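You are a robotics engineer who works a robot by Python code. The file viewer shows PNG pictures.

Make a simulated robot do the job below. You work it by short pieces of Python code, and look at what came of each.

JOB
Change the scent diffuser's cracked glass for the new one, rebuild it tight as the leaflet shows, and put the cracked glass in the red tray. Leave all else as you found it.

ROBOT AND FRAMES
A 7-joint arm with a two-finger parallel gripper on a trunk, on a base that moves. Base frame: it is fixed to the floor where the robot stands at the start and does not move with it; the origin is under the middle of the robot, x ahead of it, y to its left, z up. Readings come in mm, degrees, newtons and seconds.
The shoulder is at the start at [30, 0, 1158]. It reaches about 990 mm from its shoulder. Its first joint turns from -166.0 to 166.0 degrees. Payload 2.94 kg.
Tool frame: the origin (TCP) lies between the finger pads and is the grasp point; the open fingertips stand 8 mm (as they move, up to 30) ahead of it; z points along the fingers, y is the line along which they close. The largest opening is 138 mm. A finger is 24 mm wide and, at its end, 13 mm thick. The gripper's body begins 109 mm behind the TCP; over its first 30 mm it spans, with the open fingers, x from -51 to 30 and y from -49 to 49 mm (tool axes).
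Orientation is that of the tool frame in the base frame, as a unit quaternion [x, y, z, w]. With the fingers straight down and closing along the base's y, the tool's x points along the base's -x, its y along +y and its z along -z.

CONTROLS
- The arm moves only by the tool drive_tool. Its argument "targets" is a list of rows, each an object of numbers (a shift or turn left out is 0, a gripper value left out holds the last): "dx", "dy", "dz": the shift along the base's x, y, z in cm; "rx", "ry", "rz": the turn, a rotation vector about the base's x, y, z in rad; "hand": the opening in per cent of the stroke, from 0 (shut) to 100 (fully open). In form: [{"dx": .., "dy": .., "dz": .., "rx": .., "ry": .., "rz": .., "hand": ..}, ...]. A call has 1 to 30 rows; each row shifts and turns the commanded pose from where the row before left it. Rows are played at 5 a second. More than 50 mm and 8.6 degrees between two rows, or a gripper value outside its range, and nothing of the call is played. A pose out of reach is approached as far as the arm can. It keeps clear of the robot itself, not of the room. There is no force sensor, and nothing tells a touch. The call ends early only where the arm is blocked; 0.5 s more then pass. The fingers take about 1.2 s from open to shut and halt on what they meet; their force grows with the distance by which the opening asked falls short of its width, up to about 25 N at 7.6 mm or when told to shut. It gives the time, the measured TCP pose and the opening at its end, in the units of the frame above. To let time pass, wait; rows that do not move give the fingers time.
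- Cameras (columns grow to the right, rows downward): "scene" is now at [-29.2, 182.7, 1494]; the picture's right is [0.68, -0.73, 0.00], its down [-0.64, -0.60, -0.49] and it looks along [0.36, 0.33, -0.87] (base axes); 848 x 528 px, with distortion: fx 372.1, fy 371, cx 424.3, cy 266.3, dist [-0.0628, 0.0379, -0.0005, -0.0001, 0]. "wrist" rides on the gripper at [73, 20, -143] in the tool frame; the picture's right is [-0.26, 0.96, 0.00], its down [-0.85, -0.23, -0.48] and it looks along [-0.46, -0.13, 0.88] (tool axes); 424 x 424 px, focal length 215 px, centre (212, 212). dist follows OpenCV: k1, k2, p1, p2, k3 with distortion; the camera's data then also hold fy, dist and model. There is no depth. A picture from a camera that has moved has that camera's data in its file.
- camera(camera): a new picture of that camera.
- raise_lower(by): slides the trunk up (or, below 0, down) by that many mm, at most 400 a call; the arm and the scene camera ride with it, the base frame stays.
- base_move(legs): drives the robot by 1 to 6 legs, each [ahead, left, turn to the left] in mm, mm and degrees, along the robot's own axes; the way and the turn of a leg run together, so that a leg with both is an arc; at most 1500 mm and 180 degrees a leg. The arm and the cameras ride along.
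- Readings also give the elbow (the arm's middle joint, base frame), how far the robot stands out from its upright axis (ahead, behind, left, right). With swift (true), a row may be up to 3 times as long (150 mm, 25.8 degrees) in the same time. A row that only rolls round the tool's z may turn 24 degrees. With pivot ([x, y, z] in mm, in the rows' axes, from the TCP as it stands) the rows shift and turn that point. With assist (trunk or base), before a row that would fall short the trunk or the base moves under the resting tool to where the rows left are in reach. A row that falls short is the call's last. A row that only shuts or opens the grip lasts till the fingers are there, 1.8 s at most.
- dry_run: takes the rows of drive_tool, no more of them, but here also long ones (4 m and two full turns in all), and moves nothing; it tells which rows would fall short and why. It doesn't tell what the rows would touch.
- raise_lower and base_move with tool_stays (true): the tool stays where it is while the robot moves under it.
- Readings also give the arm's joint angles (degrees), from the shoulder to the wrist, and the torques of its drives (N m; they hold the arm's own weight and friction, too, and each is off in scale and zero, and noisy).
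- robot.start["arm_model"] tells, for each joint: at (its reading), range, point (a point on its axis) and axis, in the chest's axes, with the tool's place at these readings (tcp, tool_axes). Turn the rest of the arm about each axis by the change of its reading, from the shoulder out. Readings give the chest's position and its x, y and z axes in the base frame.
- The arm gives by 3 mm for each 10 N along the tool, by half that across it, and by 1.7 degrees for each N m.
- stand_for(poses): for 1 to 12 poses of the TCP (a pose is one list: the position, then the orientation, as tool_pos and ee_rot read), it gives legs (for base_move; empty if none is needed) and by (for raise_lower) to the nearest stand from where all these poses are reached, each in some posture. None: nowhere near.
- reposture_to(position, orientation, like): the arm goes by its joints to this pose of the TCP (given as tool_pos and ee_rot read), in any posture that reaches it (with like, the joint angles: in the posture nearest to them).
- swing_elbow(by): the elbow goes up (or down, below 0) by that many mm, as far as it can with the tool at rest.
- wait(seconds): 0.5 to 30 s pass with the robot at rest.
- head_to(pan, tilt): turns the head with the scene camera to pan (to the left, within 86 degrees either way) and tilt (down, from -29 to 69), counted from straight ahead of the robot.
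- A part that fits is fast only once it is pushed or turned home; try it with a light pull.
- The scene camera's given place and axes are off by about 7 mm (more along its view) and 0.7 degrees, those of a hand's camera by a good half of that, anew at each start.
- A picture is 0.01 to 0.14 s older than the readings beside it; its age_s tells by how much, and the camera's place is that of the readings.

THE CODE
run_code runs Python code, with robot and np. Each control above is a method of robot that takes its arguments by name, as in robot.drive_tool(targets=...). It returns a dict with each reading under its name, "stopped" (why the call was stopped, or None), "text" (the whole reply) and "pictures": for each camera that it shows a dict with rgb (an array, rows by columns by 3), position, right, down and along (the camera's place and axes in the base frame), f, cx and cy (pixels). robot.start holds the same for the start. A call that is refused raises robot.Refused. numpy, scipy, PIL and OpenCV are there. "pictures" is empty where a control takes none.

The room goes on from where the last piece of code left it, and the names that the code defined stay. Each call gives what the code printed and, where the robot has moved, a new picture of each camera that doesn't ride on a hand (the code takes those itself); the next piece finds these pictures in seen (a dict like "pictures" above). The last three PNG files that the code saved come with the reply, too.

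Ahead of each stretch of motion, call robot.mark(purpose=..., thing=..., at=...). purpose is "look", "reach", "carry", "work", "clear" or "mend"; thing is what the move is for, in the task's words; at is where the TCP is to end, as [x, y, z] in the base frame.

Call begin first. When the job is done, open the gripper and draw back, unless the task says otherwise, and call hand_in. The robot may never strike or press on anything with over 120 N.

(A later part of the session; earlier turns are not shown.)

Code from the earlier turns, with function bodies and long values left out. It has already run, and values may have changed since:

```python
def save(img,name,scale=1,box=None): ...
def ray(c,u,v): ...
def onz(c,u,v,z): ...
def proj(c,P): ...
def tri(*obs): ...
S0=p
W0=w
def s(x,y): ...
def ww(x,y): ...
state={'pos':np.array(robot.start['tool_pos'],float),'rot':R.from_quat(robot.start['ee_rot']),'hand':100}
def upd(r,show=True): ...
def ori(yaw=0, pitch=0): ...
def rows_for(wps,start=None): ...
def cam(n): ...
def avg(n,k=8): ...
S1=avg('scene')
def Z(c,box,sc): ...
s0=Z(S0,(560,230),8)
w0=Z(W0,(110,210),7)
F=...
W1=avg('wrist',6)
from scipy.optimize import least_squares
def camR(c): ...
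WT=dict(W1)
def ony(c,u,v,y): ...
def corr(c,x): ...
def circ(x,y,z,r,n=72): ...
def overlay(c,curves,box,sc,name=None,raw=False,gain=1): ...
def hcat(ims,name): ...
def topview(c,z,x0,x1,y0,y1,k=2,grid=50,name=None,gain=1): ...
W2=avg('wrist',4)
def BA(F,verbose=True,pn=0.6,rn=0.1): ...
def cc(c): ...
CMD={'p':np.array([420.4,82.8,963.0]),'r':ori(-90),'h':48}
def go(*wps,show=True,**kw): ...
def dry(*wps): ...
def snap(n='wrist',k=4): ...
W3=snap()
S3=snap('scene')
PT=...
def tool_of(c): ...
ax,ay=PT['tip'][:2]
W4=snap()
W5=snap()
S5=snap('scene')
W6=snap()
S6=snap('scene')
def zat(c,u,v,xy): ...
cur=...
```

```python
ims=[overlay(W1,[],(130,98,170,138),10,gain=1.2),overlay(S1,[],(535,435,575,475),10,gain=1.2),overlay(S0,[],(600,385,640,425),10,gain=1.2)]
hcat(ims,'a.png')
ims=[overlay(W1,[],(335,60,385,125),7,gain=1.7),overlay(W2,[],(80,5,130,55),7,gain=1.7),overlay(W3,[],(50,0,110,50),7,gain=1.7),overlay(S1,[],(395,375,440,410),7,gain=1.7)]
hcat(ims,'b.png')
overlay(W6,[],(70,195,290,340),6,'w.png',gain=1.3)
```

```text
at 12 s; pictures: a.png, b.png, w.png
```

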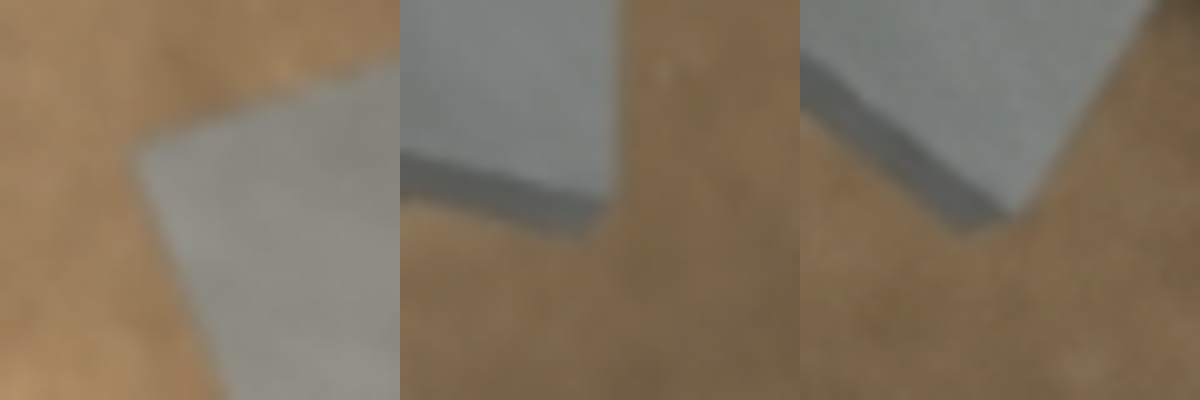

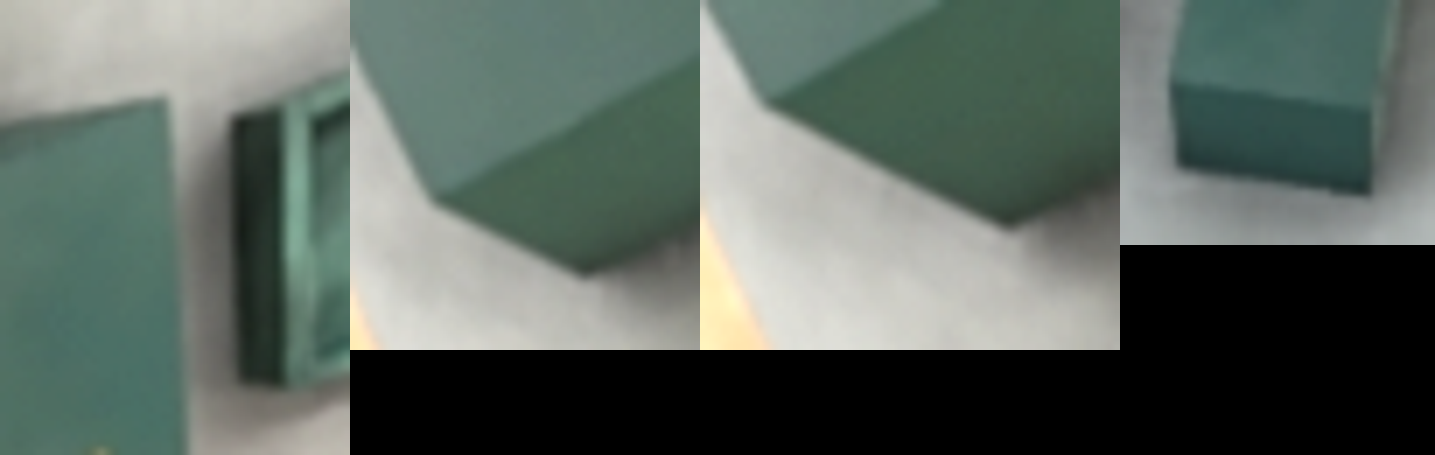

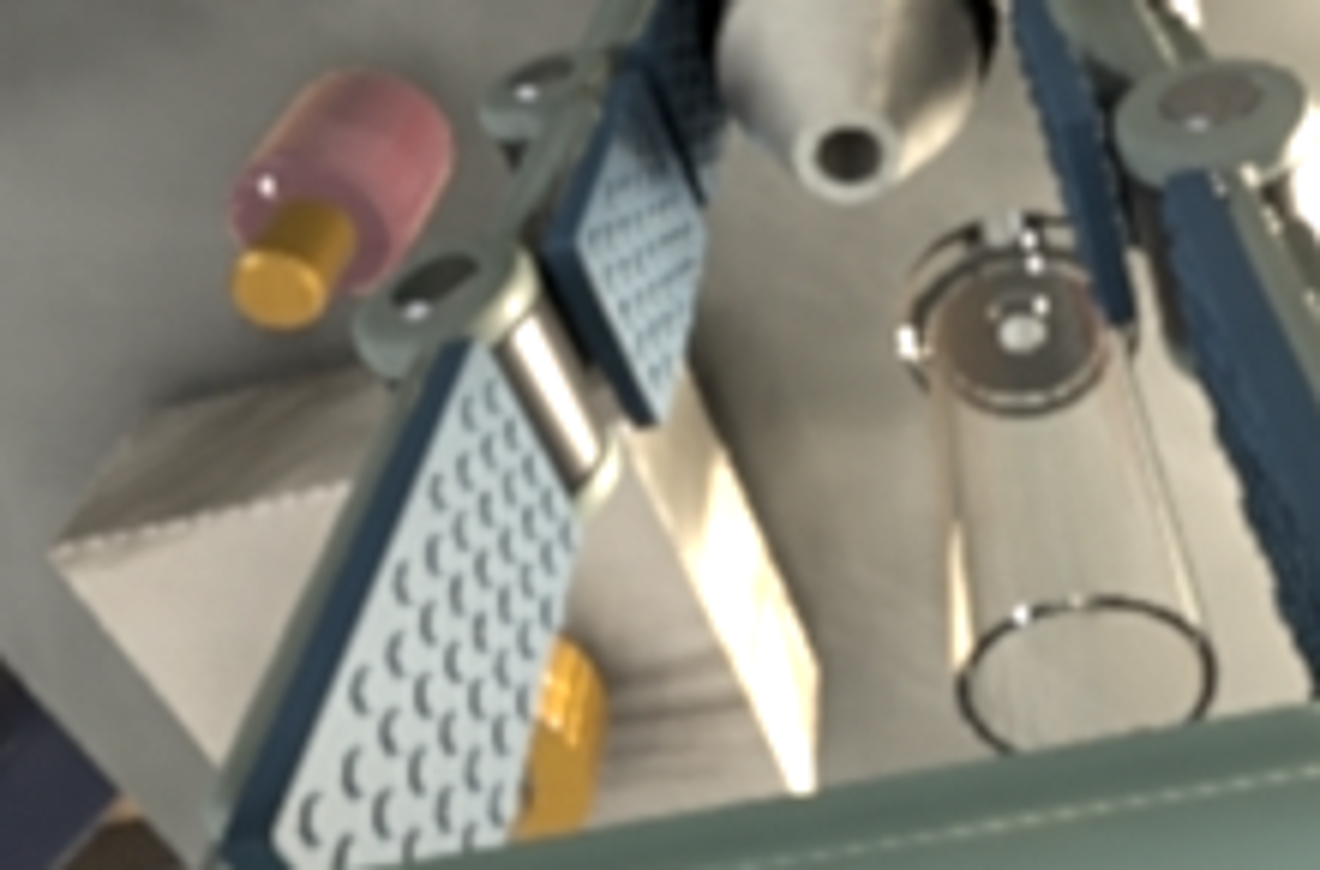

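```python
w6=Z(W6,(70,195),6)
F['tabc']=[(W1,130+13.2,98+15.2),(S1,535+21.3,435+20.5),(S0,600+21.8,385+21.9)]
F['boxb']=[(W2,80+(586-350)/7,5+278/7),(W3,50+(1010-700)/7,232/7),(S1,395+(1372-1120)/7,375+196/7),(W1,751/2.5,233/2.5),(W0,537/2.5,517/2.5)]
F['boxt']=[(W2,80+(432-350)/7,5+203/7),(W3,50+(763-700)/7,105/7),(S1,395+(1372-1120)/7,375+108/7)]
F['boxfar']=[(W6,541/2.5,280/2.5),(S6,430+127/9,280+248/9),(W0,624/2.5,729/2.5)]
F['pink'].append(w6(279,288));F['cNL'].append(w6(45,553));F['ngtop'].append(w6(1087,683))
XW,XS,PT=BA(F,pn=1.0,rn=0.2)
for kx in F:
    print(kx,[(proj(cc(c),PT[kx])[0]-[u,v]).round(1).tolist() for c,u,v in F[kx]])
for c in(W0,W1,W2,W3,W6):
    t=tool_of(c);print(t[0].round(1),t[1].as_matrix()[:,2].round(3))
print(zat(*w6(822,672),PT['cFR'][:2]))
```

```text
wrist [ 0.8   3.54  5.14  0.3  -0.11  0.55] scene [ 0.48  1.71  0.88 -0.09 -0.12  0.56] pad [ 11.5  10.6  10.4   6.5 -26.4 -65.7  18.8] rms 0.88
[[ 0.11 -0.06 -0.17  0.02  0.04 -0.02]
 [-0.34  0.51 -0.19 -0.3  -0.14  0.03]
 [-0.08  0.04  0.21  0.01 -0.06  0.08]
 [ 0.01 -0.55 -0.12  0.05 -0.03  0.07]
 [ 0.53 -0.18 -0.37 -0.07  0.09 -0.08]
 [-0.32  0.39  0.36  0.01 -0.04  0.01]
 [ 0.11 -0.71 -0.62  0.03  0.   -0.04]
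 [-0.33 -0.42  0.38  0.05 -0.12 -0.03]
 [-0.    0.08 -0.01 -0.05 -0.    0.  ]]
tip [419.9  81.1 926.2]
ngtop [540.6 113.1 843.5]
pink [438.6 180.  803.9]
cFL [476.1 135.8 796.4]
cFR [473.2  28.9 799.7]
cNR [365.8  27.5 798.2]
cNL [366.4 134.8 796.3]
pin [420.6  82.6 804.1]
tabc [295.8 -20.7 758.1]
boxb [338.9 238.7 761.1]
boxt [338.1 238.3 818.7]
boxfar [551.4 258.6 816.1]
tip [[0.2, -0.0], [-0.1, 0.1], [-0.0, -0.0], [-0.0, -0.2], [0.1, -0.2], [-0.1, 0.0]]
ngtop [[0.1, 0.2], [-0.1, -0.0], [0.1, 0.1], [0.2, 0.0], [-0.0, -0.2], [0.0, 0.0], [0.0, 0.0]]
pink [[-0.0, 0.1], [-0.1, 0.4], [0.4, 0.1], [-0.6, 0.2], [-0.2, -0.3], [-0.1, -0.1], [0.0, -0.1]]
cFL [[-0.4, -0.5], [0.9, -0.1], [-0.4, -0.1], [-0.1, 0.1], [-0.0, 0.3], [-0.0, 0.2]]
cFR [[-0.2, 0.0], [-0.1, 0.1]]
cNR [[0.2, -0.1], [-0.0, 0.2], [-0.2, 0.6], [-0.1, 0.1], [-0.1, -0.2]]
cNL [[-0.0, 0.1], [0.8, -0.2], [-0.4, -0.1], [0.7, -0.3], [0.2, 1.4], [0.2, 0.1], [-0.0, 0.1]]
pin [[0.0, -0.2], [0.0, 1.1], [0.2, -0.1]]
tabc [[0.2, -0.1], [0.3, -0.1], [-0.1, 0.1]]
boxb [[0.2, 0.1], [-0.2, -0.2], [0.0, -0.3], [-0.3, -0.0], [-0.1, -0.3]]
boxt [[-0.2, -0.2], [0.1, 0.1], [0.2, 0.0]]
boxfar [[-0.0, -0.1], [-0.0, 0.0], [-0.5, 0.1]]
[ 208.2  282.8 1042. ] [-0.019 -0.029 -0.999]
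[ 373.    79.3 1022. ] [-0.005 -0.003 -1.   ]
[421.6  82.8 963.6] [ 0.005 -0.006 -1.   ]
[420.1  83.  906. ] [ 0.002 -0.004 -1.   ]
[531.6 200.2 820. ] [ 0.001 -0.002 -1.   ]
[477.   27.8 764.1]
at 12 s; pictures: none, as the robot has not moved
```

```python
r=go(dict(p=[530,200,806],v=14),dict(p=[530,200,799.5],v=4))
W7=snap()
hcat([overlay(W6,[],(160,150,270,250),6),overlay(W7,[],(160,150,270,250),6)],'w.png')
```

```text
t 12.8 pos [532.1, 199.1, 802.3] x [ 0.001  1.    -0.006] z [-0.    -0.006 -1.   ] gap 40.8 stopped None
   q [-23.4, 53.9, -2.3, 91.3, 2.6, 34.9, 110.0] tau [-1.25, -14.33, 0.65, -3.65, 0.35, -0.69, -0.02]
   cmd [530.  200.  799.5] err [ 2.1 -0.9  2.8] [-0.3 -0.  -0.1]
cam in tool [  72.1   17.4 -143. ] in cmd [  72.    19.6 -145.4]
at 13 s; pictures: scene, w.png
```

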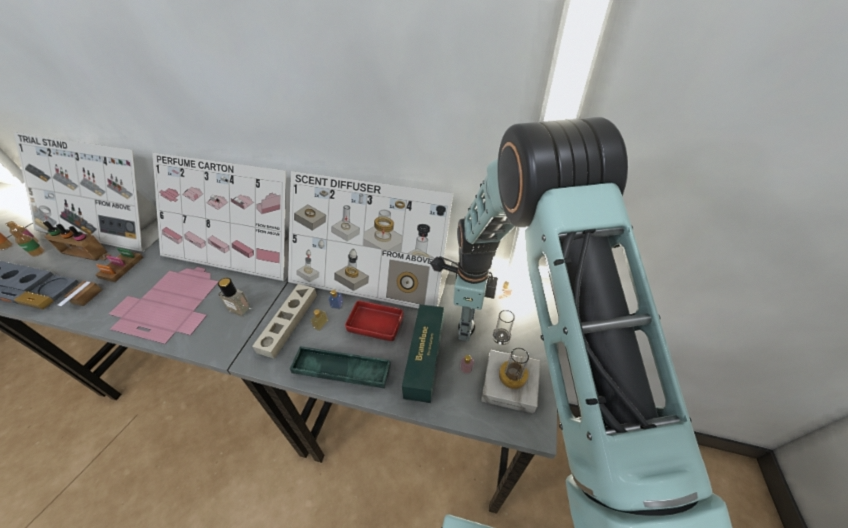

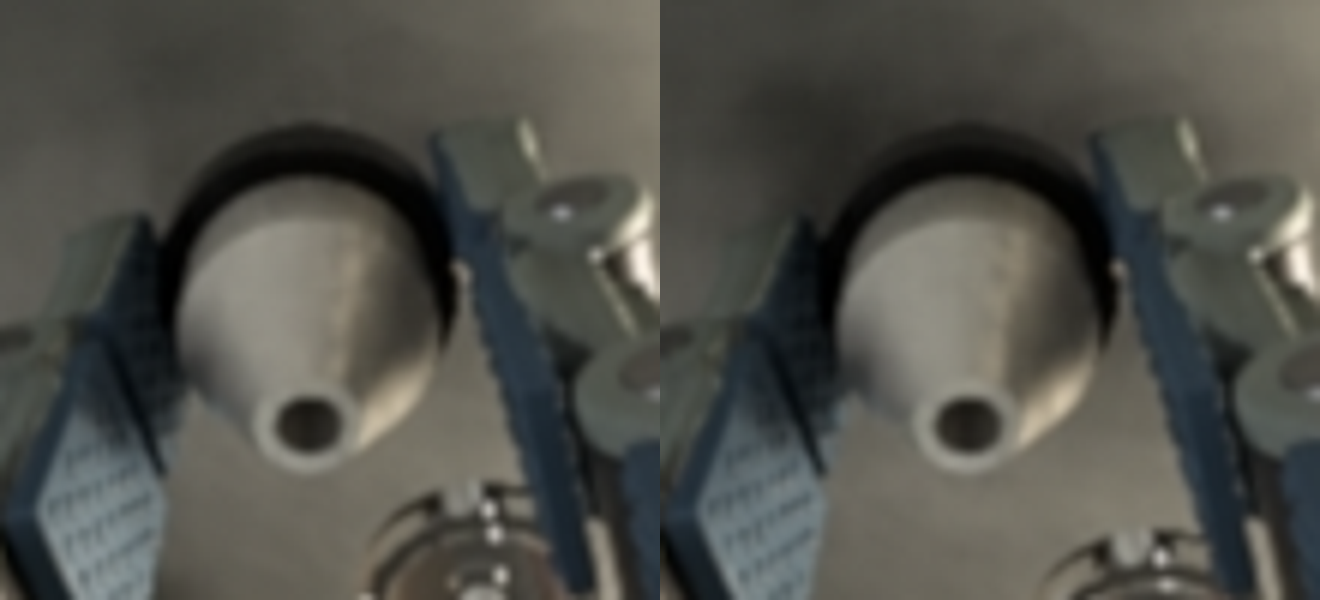

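```python
STOP_CMD=CMD['p'].copy()
robot.mark(purpose='clear',thing="diffuser's black stopper with its nozzle",at=[530,200,880])
r=go(dict(p=[530,200,802],h=29),dict(h=46),dict(p=[530,200,870],h=50,v=35),show=False)
robot.mark(purpose='reach',thing="diffuser's gold ring",at=[420,81,828])
r=go(dict(p=[500,170,925],r=ori(-106),h=54),dict(p=[450,112,940],r=ori(-130),h=56),dict(p=[419.3,81,930],r=ori(-152),h=56))
W8=snap();S8=snap('scene')
ax,ay=420.2,81.6
cur=[circ(ax,ay,801,29.5),circ(ax,ay,816,29.5),circ(ax,ay,886,17.5)]+[[PT[k]] for k in PT]
overlay(W8,cur,(0,0,424,424),2.5,'w.png')
overlay(W8,[],(130,90,290,240),8,'w2.png')
save(S8['rgb'],'c.png',9,(430,280,560,420))
```

```text
t 16.7 pos [421.0, 80.0, 930.6] x [ 0.885  0.466 -0.004] z [-0.004 -0.001 -1.   ] gap 77.6 stopped None
   q [-28.4, 24.9, -19.3, 122.2, 13.9, 35.3, 151.6] tau [-0.49, -12.14, -1.08, -4.56, 0.0, -0.01, -0.1]
   cmd [419.3  81.  930. ] err [ 1.7 -1.   0.6] [-0.1  0.2 -0.2]
cam in tool [  73.6   18.6 -142.2] in cmd [  75.1   20.7 -142.5]
at 17 s; pictures: scene, w.png, w2.png, c.png
```

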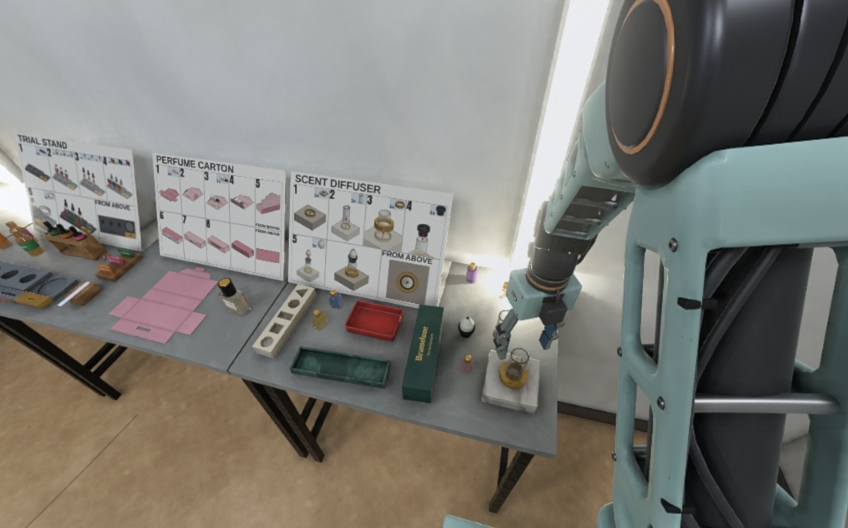

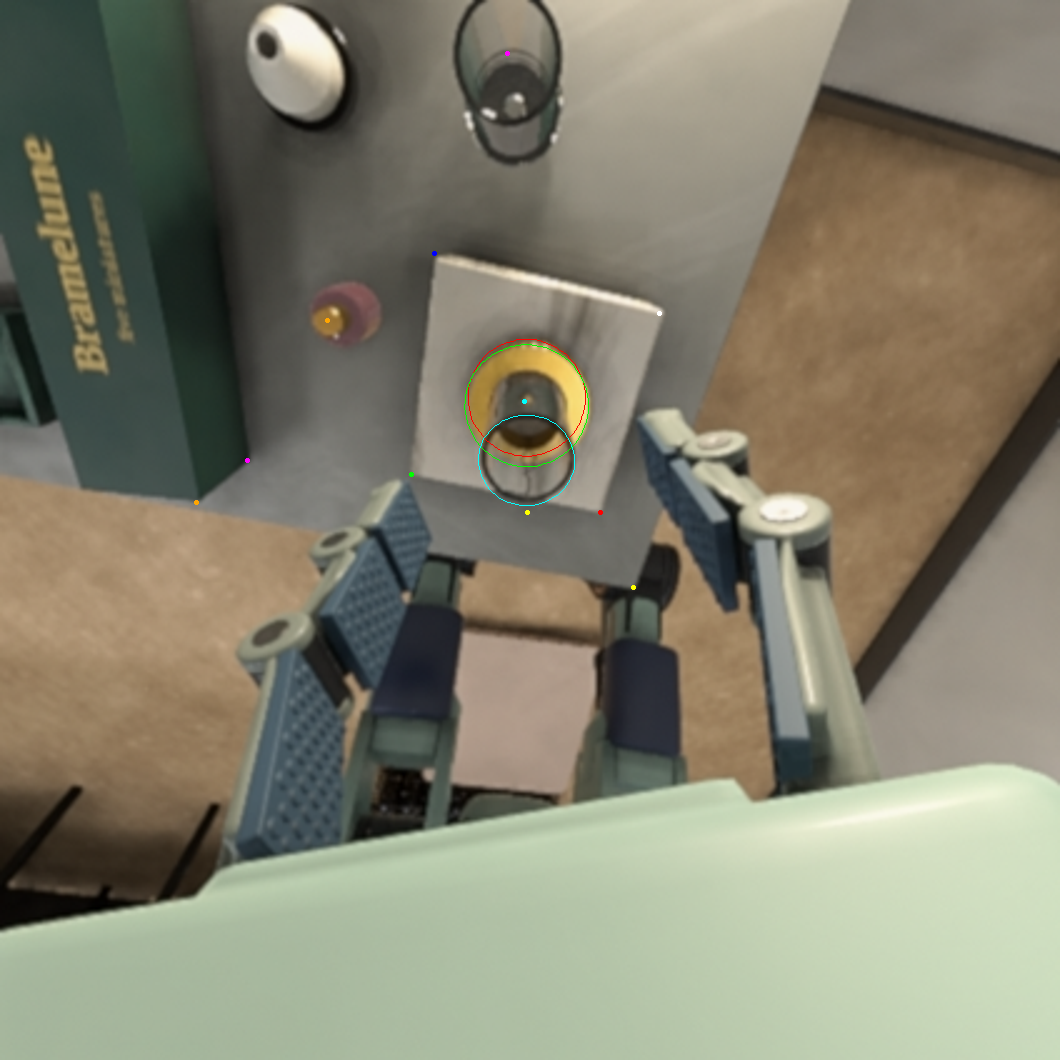

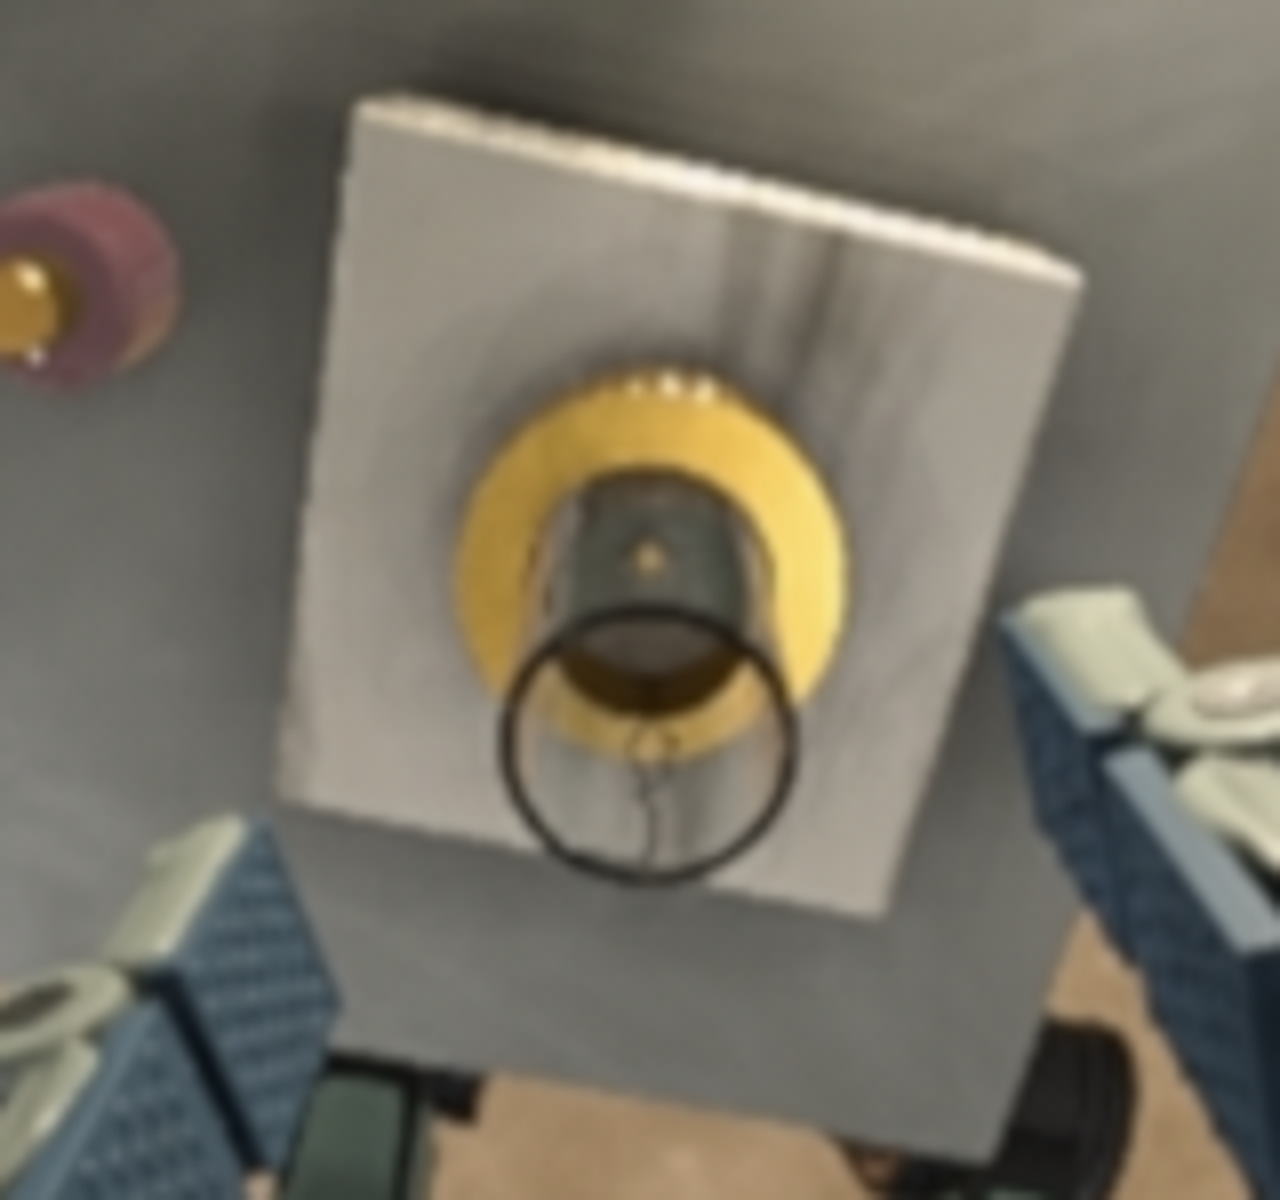

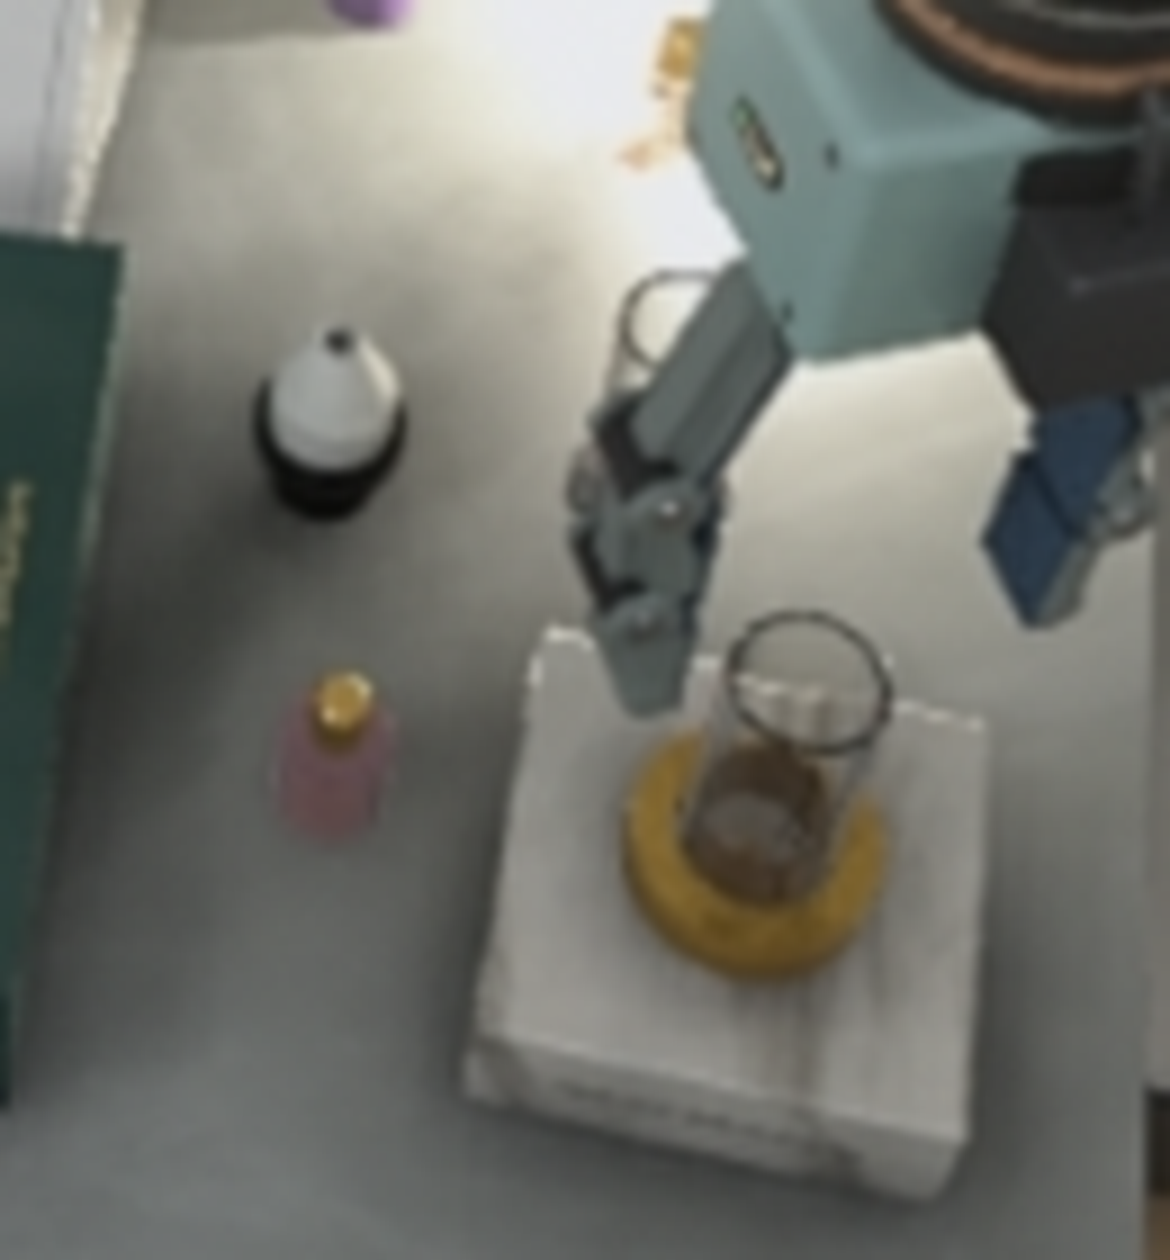

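```python
w8=Z(W8,(130,90),8);s8=Z(S8,(430,280),9)
F['cFL'].append(w8(353,117));F['cFR'].append(w8(1085,289));F['cNR'].append(w8(886,920));F['cNL'].append(w8(272,797));F['tabc'].append(w8(992,1166));F['pin'].append(w8(648,556))
F['pink'].append(w8(15,308))
F['oldtop']=[w8(650,745),s8(809,682)]
F['stip']=[(W8,267/2.5,43/2.5),s8(339,341)]
XW,XS,PT=BA(F,pn=1.0,rn=0.2)
from scipy.ndimage import map_coordinates,gaussian_filter1d
def fitcirc(c,x,y,z,r,mode='dark',arc=None,free=(0,1,3),span=2.5,chan=None,cal=None,it=3,n=90):
    k=cal or cc(c);img=c['rgb'].astype(float)
    g=img.mean(2) if chan is None else img@np.array(chan,float)
    p=np.array([x,y,z,r],float);a=np.linspace(0,2*np.pi,n,endpoint=False) if arc is None else np.radians(np.concatenate([np.arange(a0,a1,4.) for a0,a1 in arc]))
    def pts(p,dr=0): return np.c_[p[0]+(p[3]+dr)*np.cos(a),p[1]+(p[3]+dr)*np.sin(a),np.full(len(a),p[2])]
    for _ in range(it):
        ds=np.linspace(-span,span,41)
        UV=np.array([proj(k,pts(p,d)) for d in ds])
        prof=map_coordinates(g,[UV[...,1]-.5,UV[...,0]-.5],order=3)
        sc={'dark':-prof,'bright':prof,'down':-np.gradient(prof,axis=0),'up':np.gradient(prof,axis=0),'edge':abs(np.gradient(prof,axis=0))}[mode]
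        j=gaussian_filter1d(sc,1.5,axis=0,mode='nearest').argmax(0);ok=(j>0)&(j<40)
        uv=UV[j,np.arange(len(a))][ok]
        rays=[ray(k,*q) for q in uv];o=rays[0][0];D=np.array([q[1] for q in rays])
        def res(v):
            q=p.copy();q[list(free)]=v;P=o+D*((q[2]-o[2])/D[:,2:3]);return np.hypot(P[:,0]-q[0],P[:,1]-q[1])-q[3]
        s=least_squares(res,p[list(free)],loss='cauchy',f_scale=0.3);p[list(free)]=s.x
    return p.round(2),round(float(np.median(abs(s.fun))),2),int(ok.sum())
zt=PT['oldtop'][2]
for c in(W8,S8,S6): print('old rim',fitcirc(c,*PT['oldtop'],16.3))
for c in(W0,W1,W2,W3,W5,S1,S8): print('new rim',fitcirc(c,*PT['ngtop'],16.3))
GOLD=(1,0.3,-1.3)
for c in(W8,S8,S6): print('ring',fitcirc(c,420.2,81.6,816,30,'down',chan=GOLD))
t=tool_of(W8);print(t[0].round(1),t[1].as_matrix()[:,2].round(3))
```

```text
wrist [ 0.92  3.6   5.12  0.33 -0.16  0.53] scene [-0.66  1.35  0.76 -0.15 -0.07  0.54] pad [ 11.5  10.6  10.4   6.5 -26.4 -65.8  18.8] rms 0.93
[[ 0.15 -0.09 -0.17  0.03  0.06 -0.03]
 [-0.33  0.5  -0.13 -0.33 -0.13  0.04]
 [-0.08 -0.01  0.17  0.04 -0.02  0.07]
 [ 0.04 -0.49 -0.27  0.04 -0.03  0.05]
 [ 0.58 -0.21 -0.15 -0.1   0.12 -0.11]
 [-0.3   0.41  0.66  0.01 -0.02 -0.01]
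 [ 0.07 -0.63 -0.51  0.03  0.01 -0.02]
 [-0.16 -0.01 -0.2   0.02 -0.07 -0.04]
 [-0.35 -0.37  0.22  0.06 -0.15 -0.  ]
 [ 0.03  0.05 -0.01 -0.03  0.02 -0.  ]
 [-0.13  0.11  0.04 -0.07 -0.06  0.03]]
tip [420.   81.  926.2]
ngtop [540.5 113.1 843.4]
pink [438.5 179.8 803.8]
cFL [475.4 135.8 797.8]
cFR [472.9  28.  800.5]
cNR [365.9  27.3 797.9]
cNL [366.4 134.9 796.4]
pin [420.8  82.1 801.4]
tabc [295.3 -20.8 759.3]
boxb [338.8 238.5 761.1]
boxt [338.  238.1 818.7]
boxfar [551.4 258.5 816. ]
oldtop [419.8  81.4 879.9]
stip [531.2 199.6 819.7]
old rim (array([419.11,  81.45, 879.89,  16.59]), 0.12, 88)
old rim (array([419.39,  81.33, 879.89,  16.68]), 0.19, 86)
old rim (array([420.2 ,  79.7 , 879.89,  16.66]), 0.24, 85)
new rim (array([541.49, 112.1 , 843.41,  16.45]), 0.27, 86)
new rim (array([539.67, 111.39, 843.41,  16.49]), 0.24, 90)
new rim (array([540.14, 112.19, 843.41,  16.64]), 0.13, 89)
new rim (array([540.13, 112.18, 843.41,  16.7 ]), 0.12, 90)
new rim (array([539.92, 112.31, 843.41,  16.72]), 0.12, 90)
new rim (array([540.57, 113.42, 843.41,  16.74]), 0.26, 90)
new rim (array([538.79, 113.33, 843.41,  16.89]), 0.32, 62)
ring (array([421.76,  81.66, 816.  ,  28.63]), 0.34, 88)
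ring (array([416.92,  81.85, 816.  ,  28.89]), 0.37, 55)
ring (array([417.3 ,  80.71, 816.  ,  29.29]), 0.5, 62)
[421.6  81.8 930.8] [-0.005 -0.002 -1.   ]
at 17 s; pictures: none, as the robot has not moved
```

```python
r=go(dict(p=[418.4,80.6,860],v=35),dict(p=[418.4,80.6,827.5],h=52,v=17))
W9=snap();S9=snap('scene')
KT=cc(WT)
def intool(c):
    d=dict(c);d.update({k:KT[k] for k in('position','right','down','along')});return d
def tfit(c,x,y,z,r,*a,**k): return fitcirc(c,x,y,z,r,*a,cal=intool(c),**k)
print('rim in tool',tfit(W9,0,0,-52,16.65,free=(0,1,2),span=4))
print('rim in base',fitcirc(W9,420,81.4,880,16.65,free=(0,1,2),span=4))
print('ring in tool',tfit(W9,0,0,16,29.2,'down',chan=GOLD,span=4))
print(tool_of(W9)[0])
cur=[circ(420,81.4,797.5,29.2),circ(420,81.4,811.5,29.2),circ(420,81.4,880,16.65)]
overlay(W9,cur,(110,110,320,320),5,'w.png')
save(S9['rgb'],'c.png',9,(470,310,560,420))
```

```text
t 18.2 pos [419.7, 79.3, 825.3] x [ 0.883  0.47  -0.011] z [-0.009 -0.006 -1.   ] gap 71.1 stopped None
   q [-22.2, 39.4, -12.2, 122.0, 21.5, 21.0, 144.4] tau [0.63, -15.01, -0.9, -2.48, 0.17, -0.13, -0.13]
   cmd [418.4  80.6 827.5] err [ 1.3 -1.3 -2.2] [-0.4  0.5  0. ]
cam in tool [  71.7   19.5 -143.7] in cmd [  73.8   21.  -140.8]
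rim in tool (array([ -1.95,  -2.43, -53.5 ,  16.65]), 0.02, 89)
rim in base (array([417.27,  81.1 , 880.54,  16.65]), 0.02, 89)
ring in tool (array([ 1.2 , -1.56, 16.  , 29.94]), 0.81, 88)
[419.39356103  79.54097676 826.58625715]
at 18 s; pictures: scene, w.png, c.png
```

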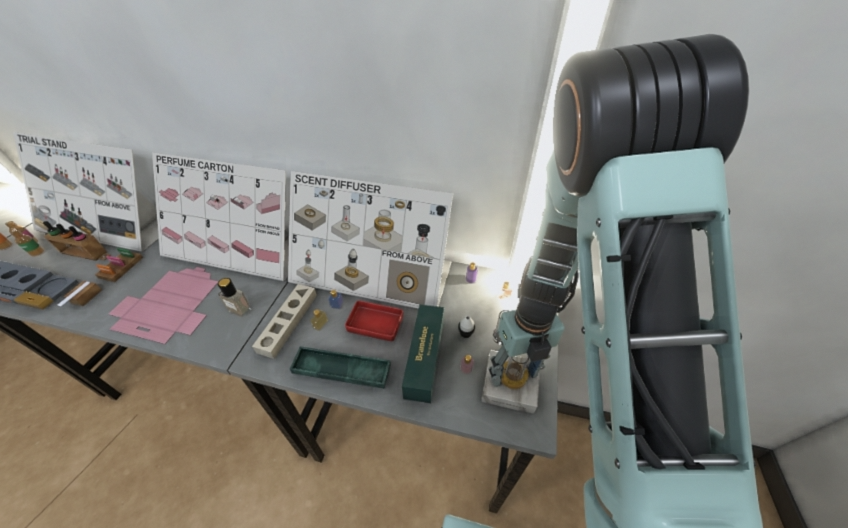

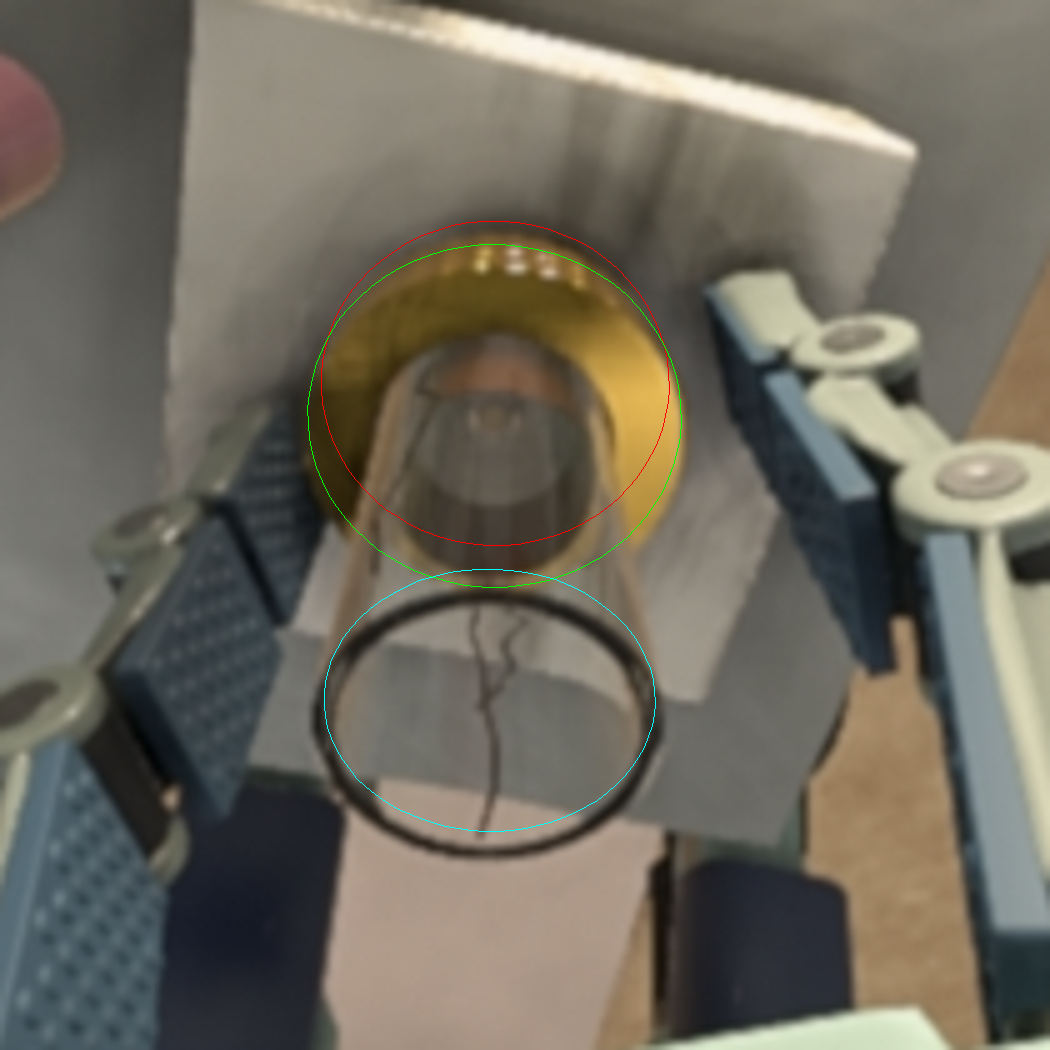

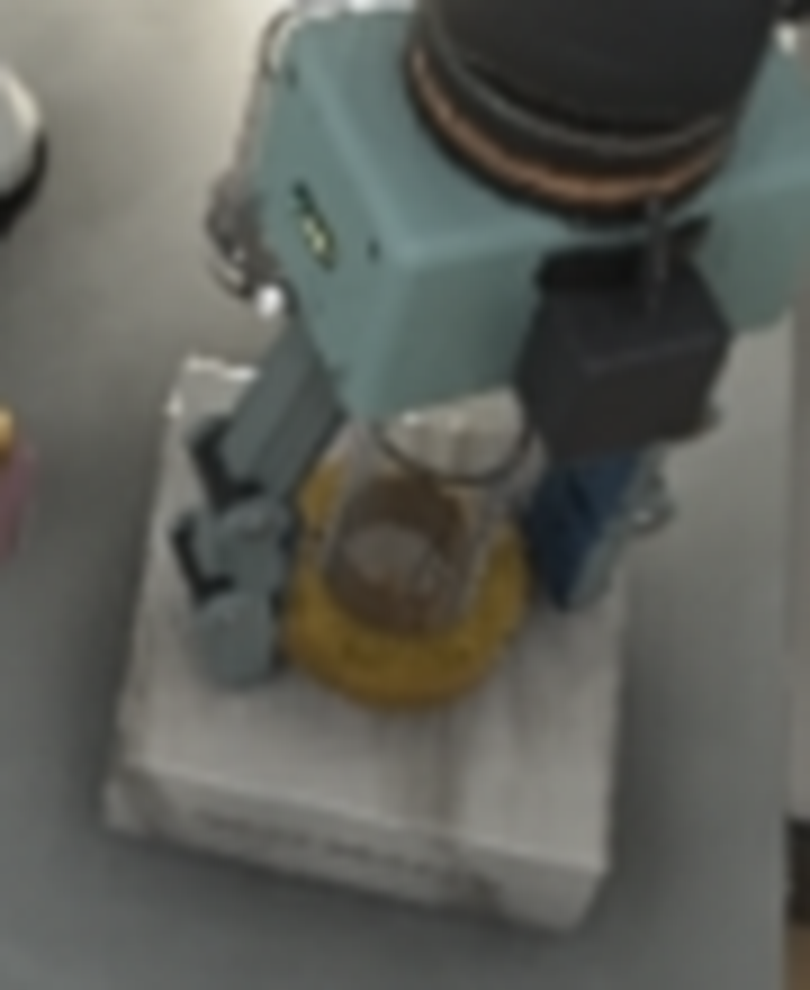

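```python
r=go(dict(p=CMD['p']+[-0.8,1.8,1.0],h=47),dict(h=30),dict(n=1))
W10=snap();print('rim in tool',tfit(W10,0,0,-52,16.65,free=(0,1,2),span=4))
robot.mark(purpose='work',thing="diffuser's gold ring",at=[420,81,828])
r=go(dict(r=ori(-104),w=12))
W11=snap();S11=snap('scene');print('rim in tool',tfit(W11,0,0,-52,16.65,free=(0,1,2),span=4))
sq=np.array([[*PT[k][:2],797.5] for k in('cNL','cFL','cFR','cNR','cNL')])
hcat([overlay(W10,[sq],(90,70,330,320),3),overlay(W11,[sq],(90,70,330,320),3)],'w.png')
hcat([overlay(S9,[],(470,310,560,420),7),overlay(S11,[],(470,310,560,420),7)],'c.png')
```

```text
t 19.0 pos [417.8, 79.3, 828.0] x [ 0.883  0.47  -0.009] z [-0.007 -0.006 -1.   ] gap 58.5 stopped None
   q [-22.6, 39.1, -12.4, 122.3, 21.6, 21.0, 144.6] tau [-0.66, -14.64, 0.2, -3.11, 0.44, 0.14, -0.1]
   cmd [417.6  82.4 828.5] err [ 0.2 -3.1 -0.5] [-0.3  0.4  0. ]
cam in tool [  75.    19.  -142.7] in cmd [  75.    21.5 -141.6]
rim in tool (array([ -1.37,  -0.45, -51.93,  16.65]), 0.01, 90)
t 20.4 pos [419.5, 79.8, 828.8] x [ 0.247  0.969 -0.014] z [-0.002 -0.014 -1.   ] gap 58.5 stopped None
   q [-14.0, 38.3, -2.2, 122.3, 1.8, 19.7, 114.9] tau [-2.63, -15.41, 3.53, -3.54, 0.71, -0.53, -0.14]
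   cmd [417.6  82.4 828.5] err [ 1.9 -2.6  0.3] [-0.8  0.1 -0.3]
cam in tool [  71.9   20.5 -142. ] in cmd [  71.7   23.1 -141.3]
rim in tool (array([ -1.98,  -0.45, -51.47,  16.65]), 0.0, 88)
at 20 s; pictures: scene, w.png, c.png
```

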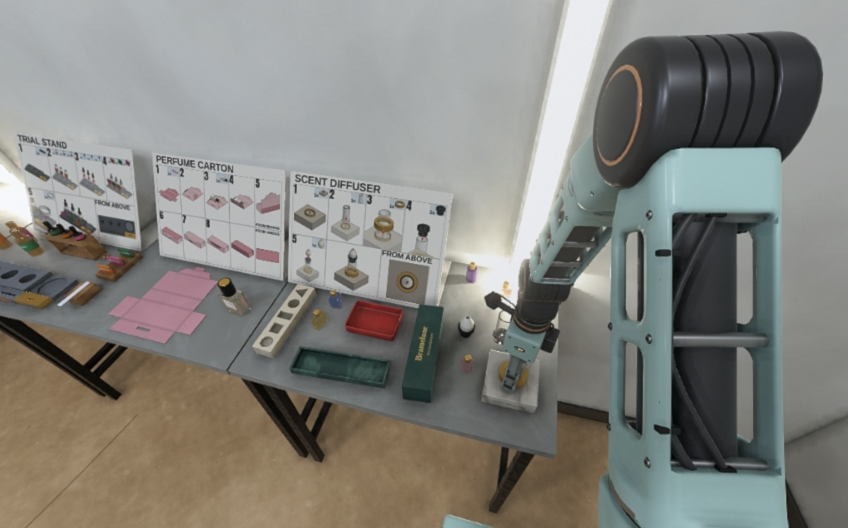

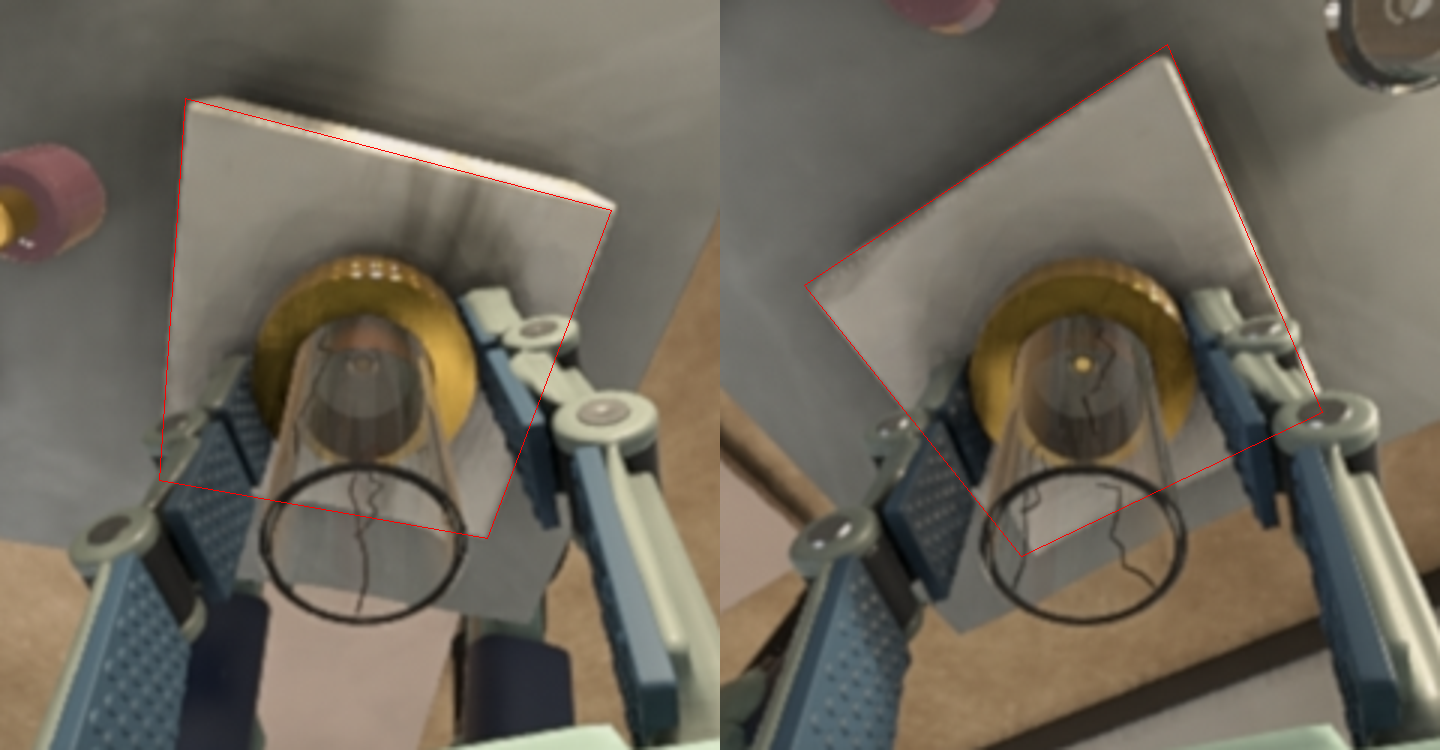

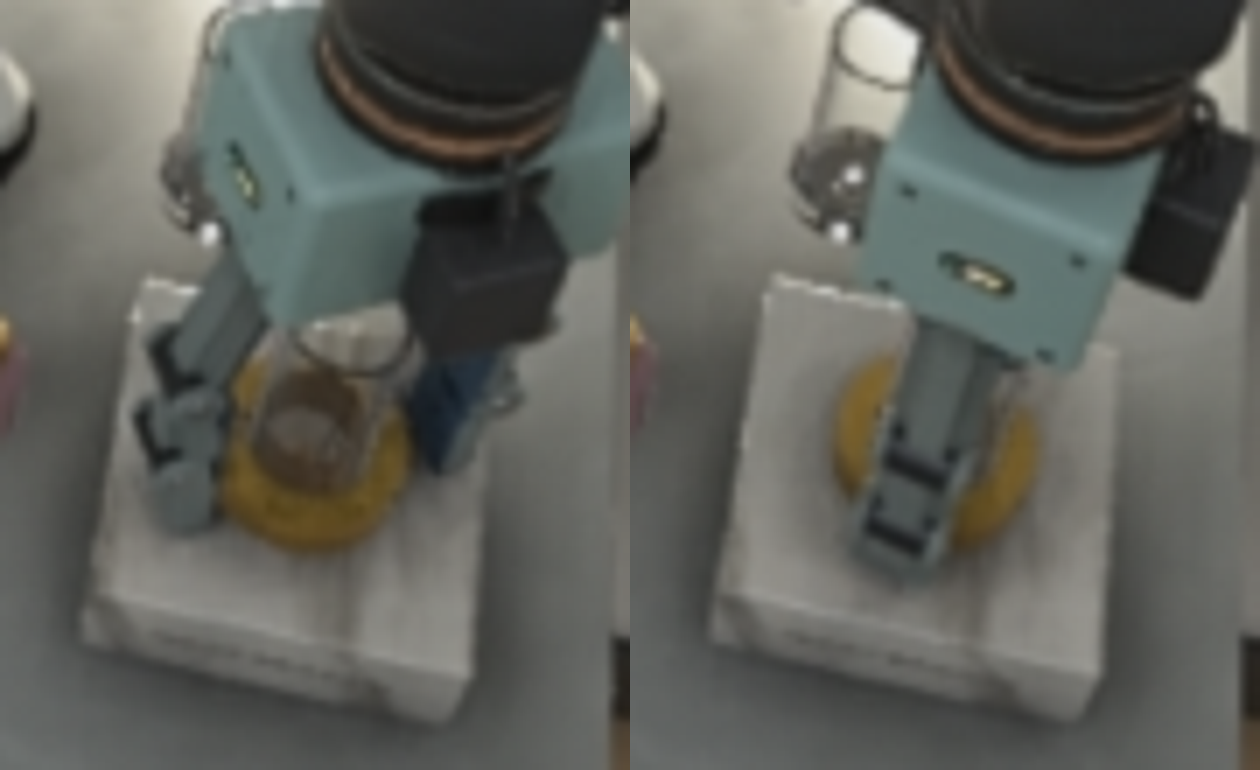

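```python
def roll(y0,y1,dz=0,dxy=(0,0),step=18,show=True):
    n=int(np.ceil(abs(y1-y0)/step));p0=CMD['p'].copy()
    rows=[dict(dx=dxy[0]/n/10,dy=dxy[1]/n/10,dz=dz/n/10,rz=float(np.radians(y1-y0)/n)) for i in range(n)]
    r=robot.drive_tool(targets=rows);CMD['p']=p0+[dxy[0],dxy[1],dz];CMD['r']=ori(y1)
    upd(r,show);print('   cmd',CMD['p'].round(1),'err',(state['pos']-CMD['p']).round(1),np.degrees((state['rot']*CMD['r'].inv()).as_rotvec()).round(1))
    return r
r=roll(-104,-68,0.8,(0.8,-1.8),step=18,show=False)
r=roll(-68,22,1.4,step=18)
W12=snap();S12=snap('scene');print('rim in tool',tfit(W12,-1.5,-0.5,-50,16.65,free=(0,1,2),span=4))
hcat([overlay(W11,[sq],(90,70,330,320),3),overlay(W12,[sq],(90,70,330,320),3)],'w.png')
hcat([overlay(S9,[],(470,310,560,420),7),overlay(S12,[],(470,310,560,420),7)],'c.png')
```

```text
cmd [418.4  80.6 829.3] err [ 1.8 -2.  -2.1] [-0.5 -0.3  0. ]
t 22.7 pos [420.2, 81.6, 829.0] x [-0.929 -0.371 -0.008] z [ 0.007  0.003 -1.   ] gap 58.5 stopped None
   q [11.2, 41.4, 26.3, 122.7, -43.6, 24.9, 27.9] tau [0.24, -15.05, 2.78, -1.71, 0.28, 0.56, -0.11]
   cmd [418.4  80.6 830.7] err [ 1.8  1.  -1.7] [ 0.2 -0.4 -0.2]
cam in tool [  71.7   19.8 -142.2] in cmd [  70.8   20.3 -139.9]
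rim in tool (array([ -0.58,  -0.23, -51.56,  16.65]), 0.17, 84)
at 23 s; pictures: scene, w.png, c.png
```

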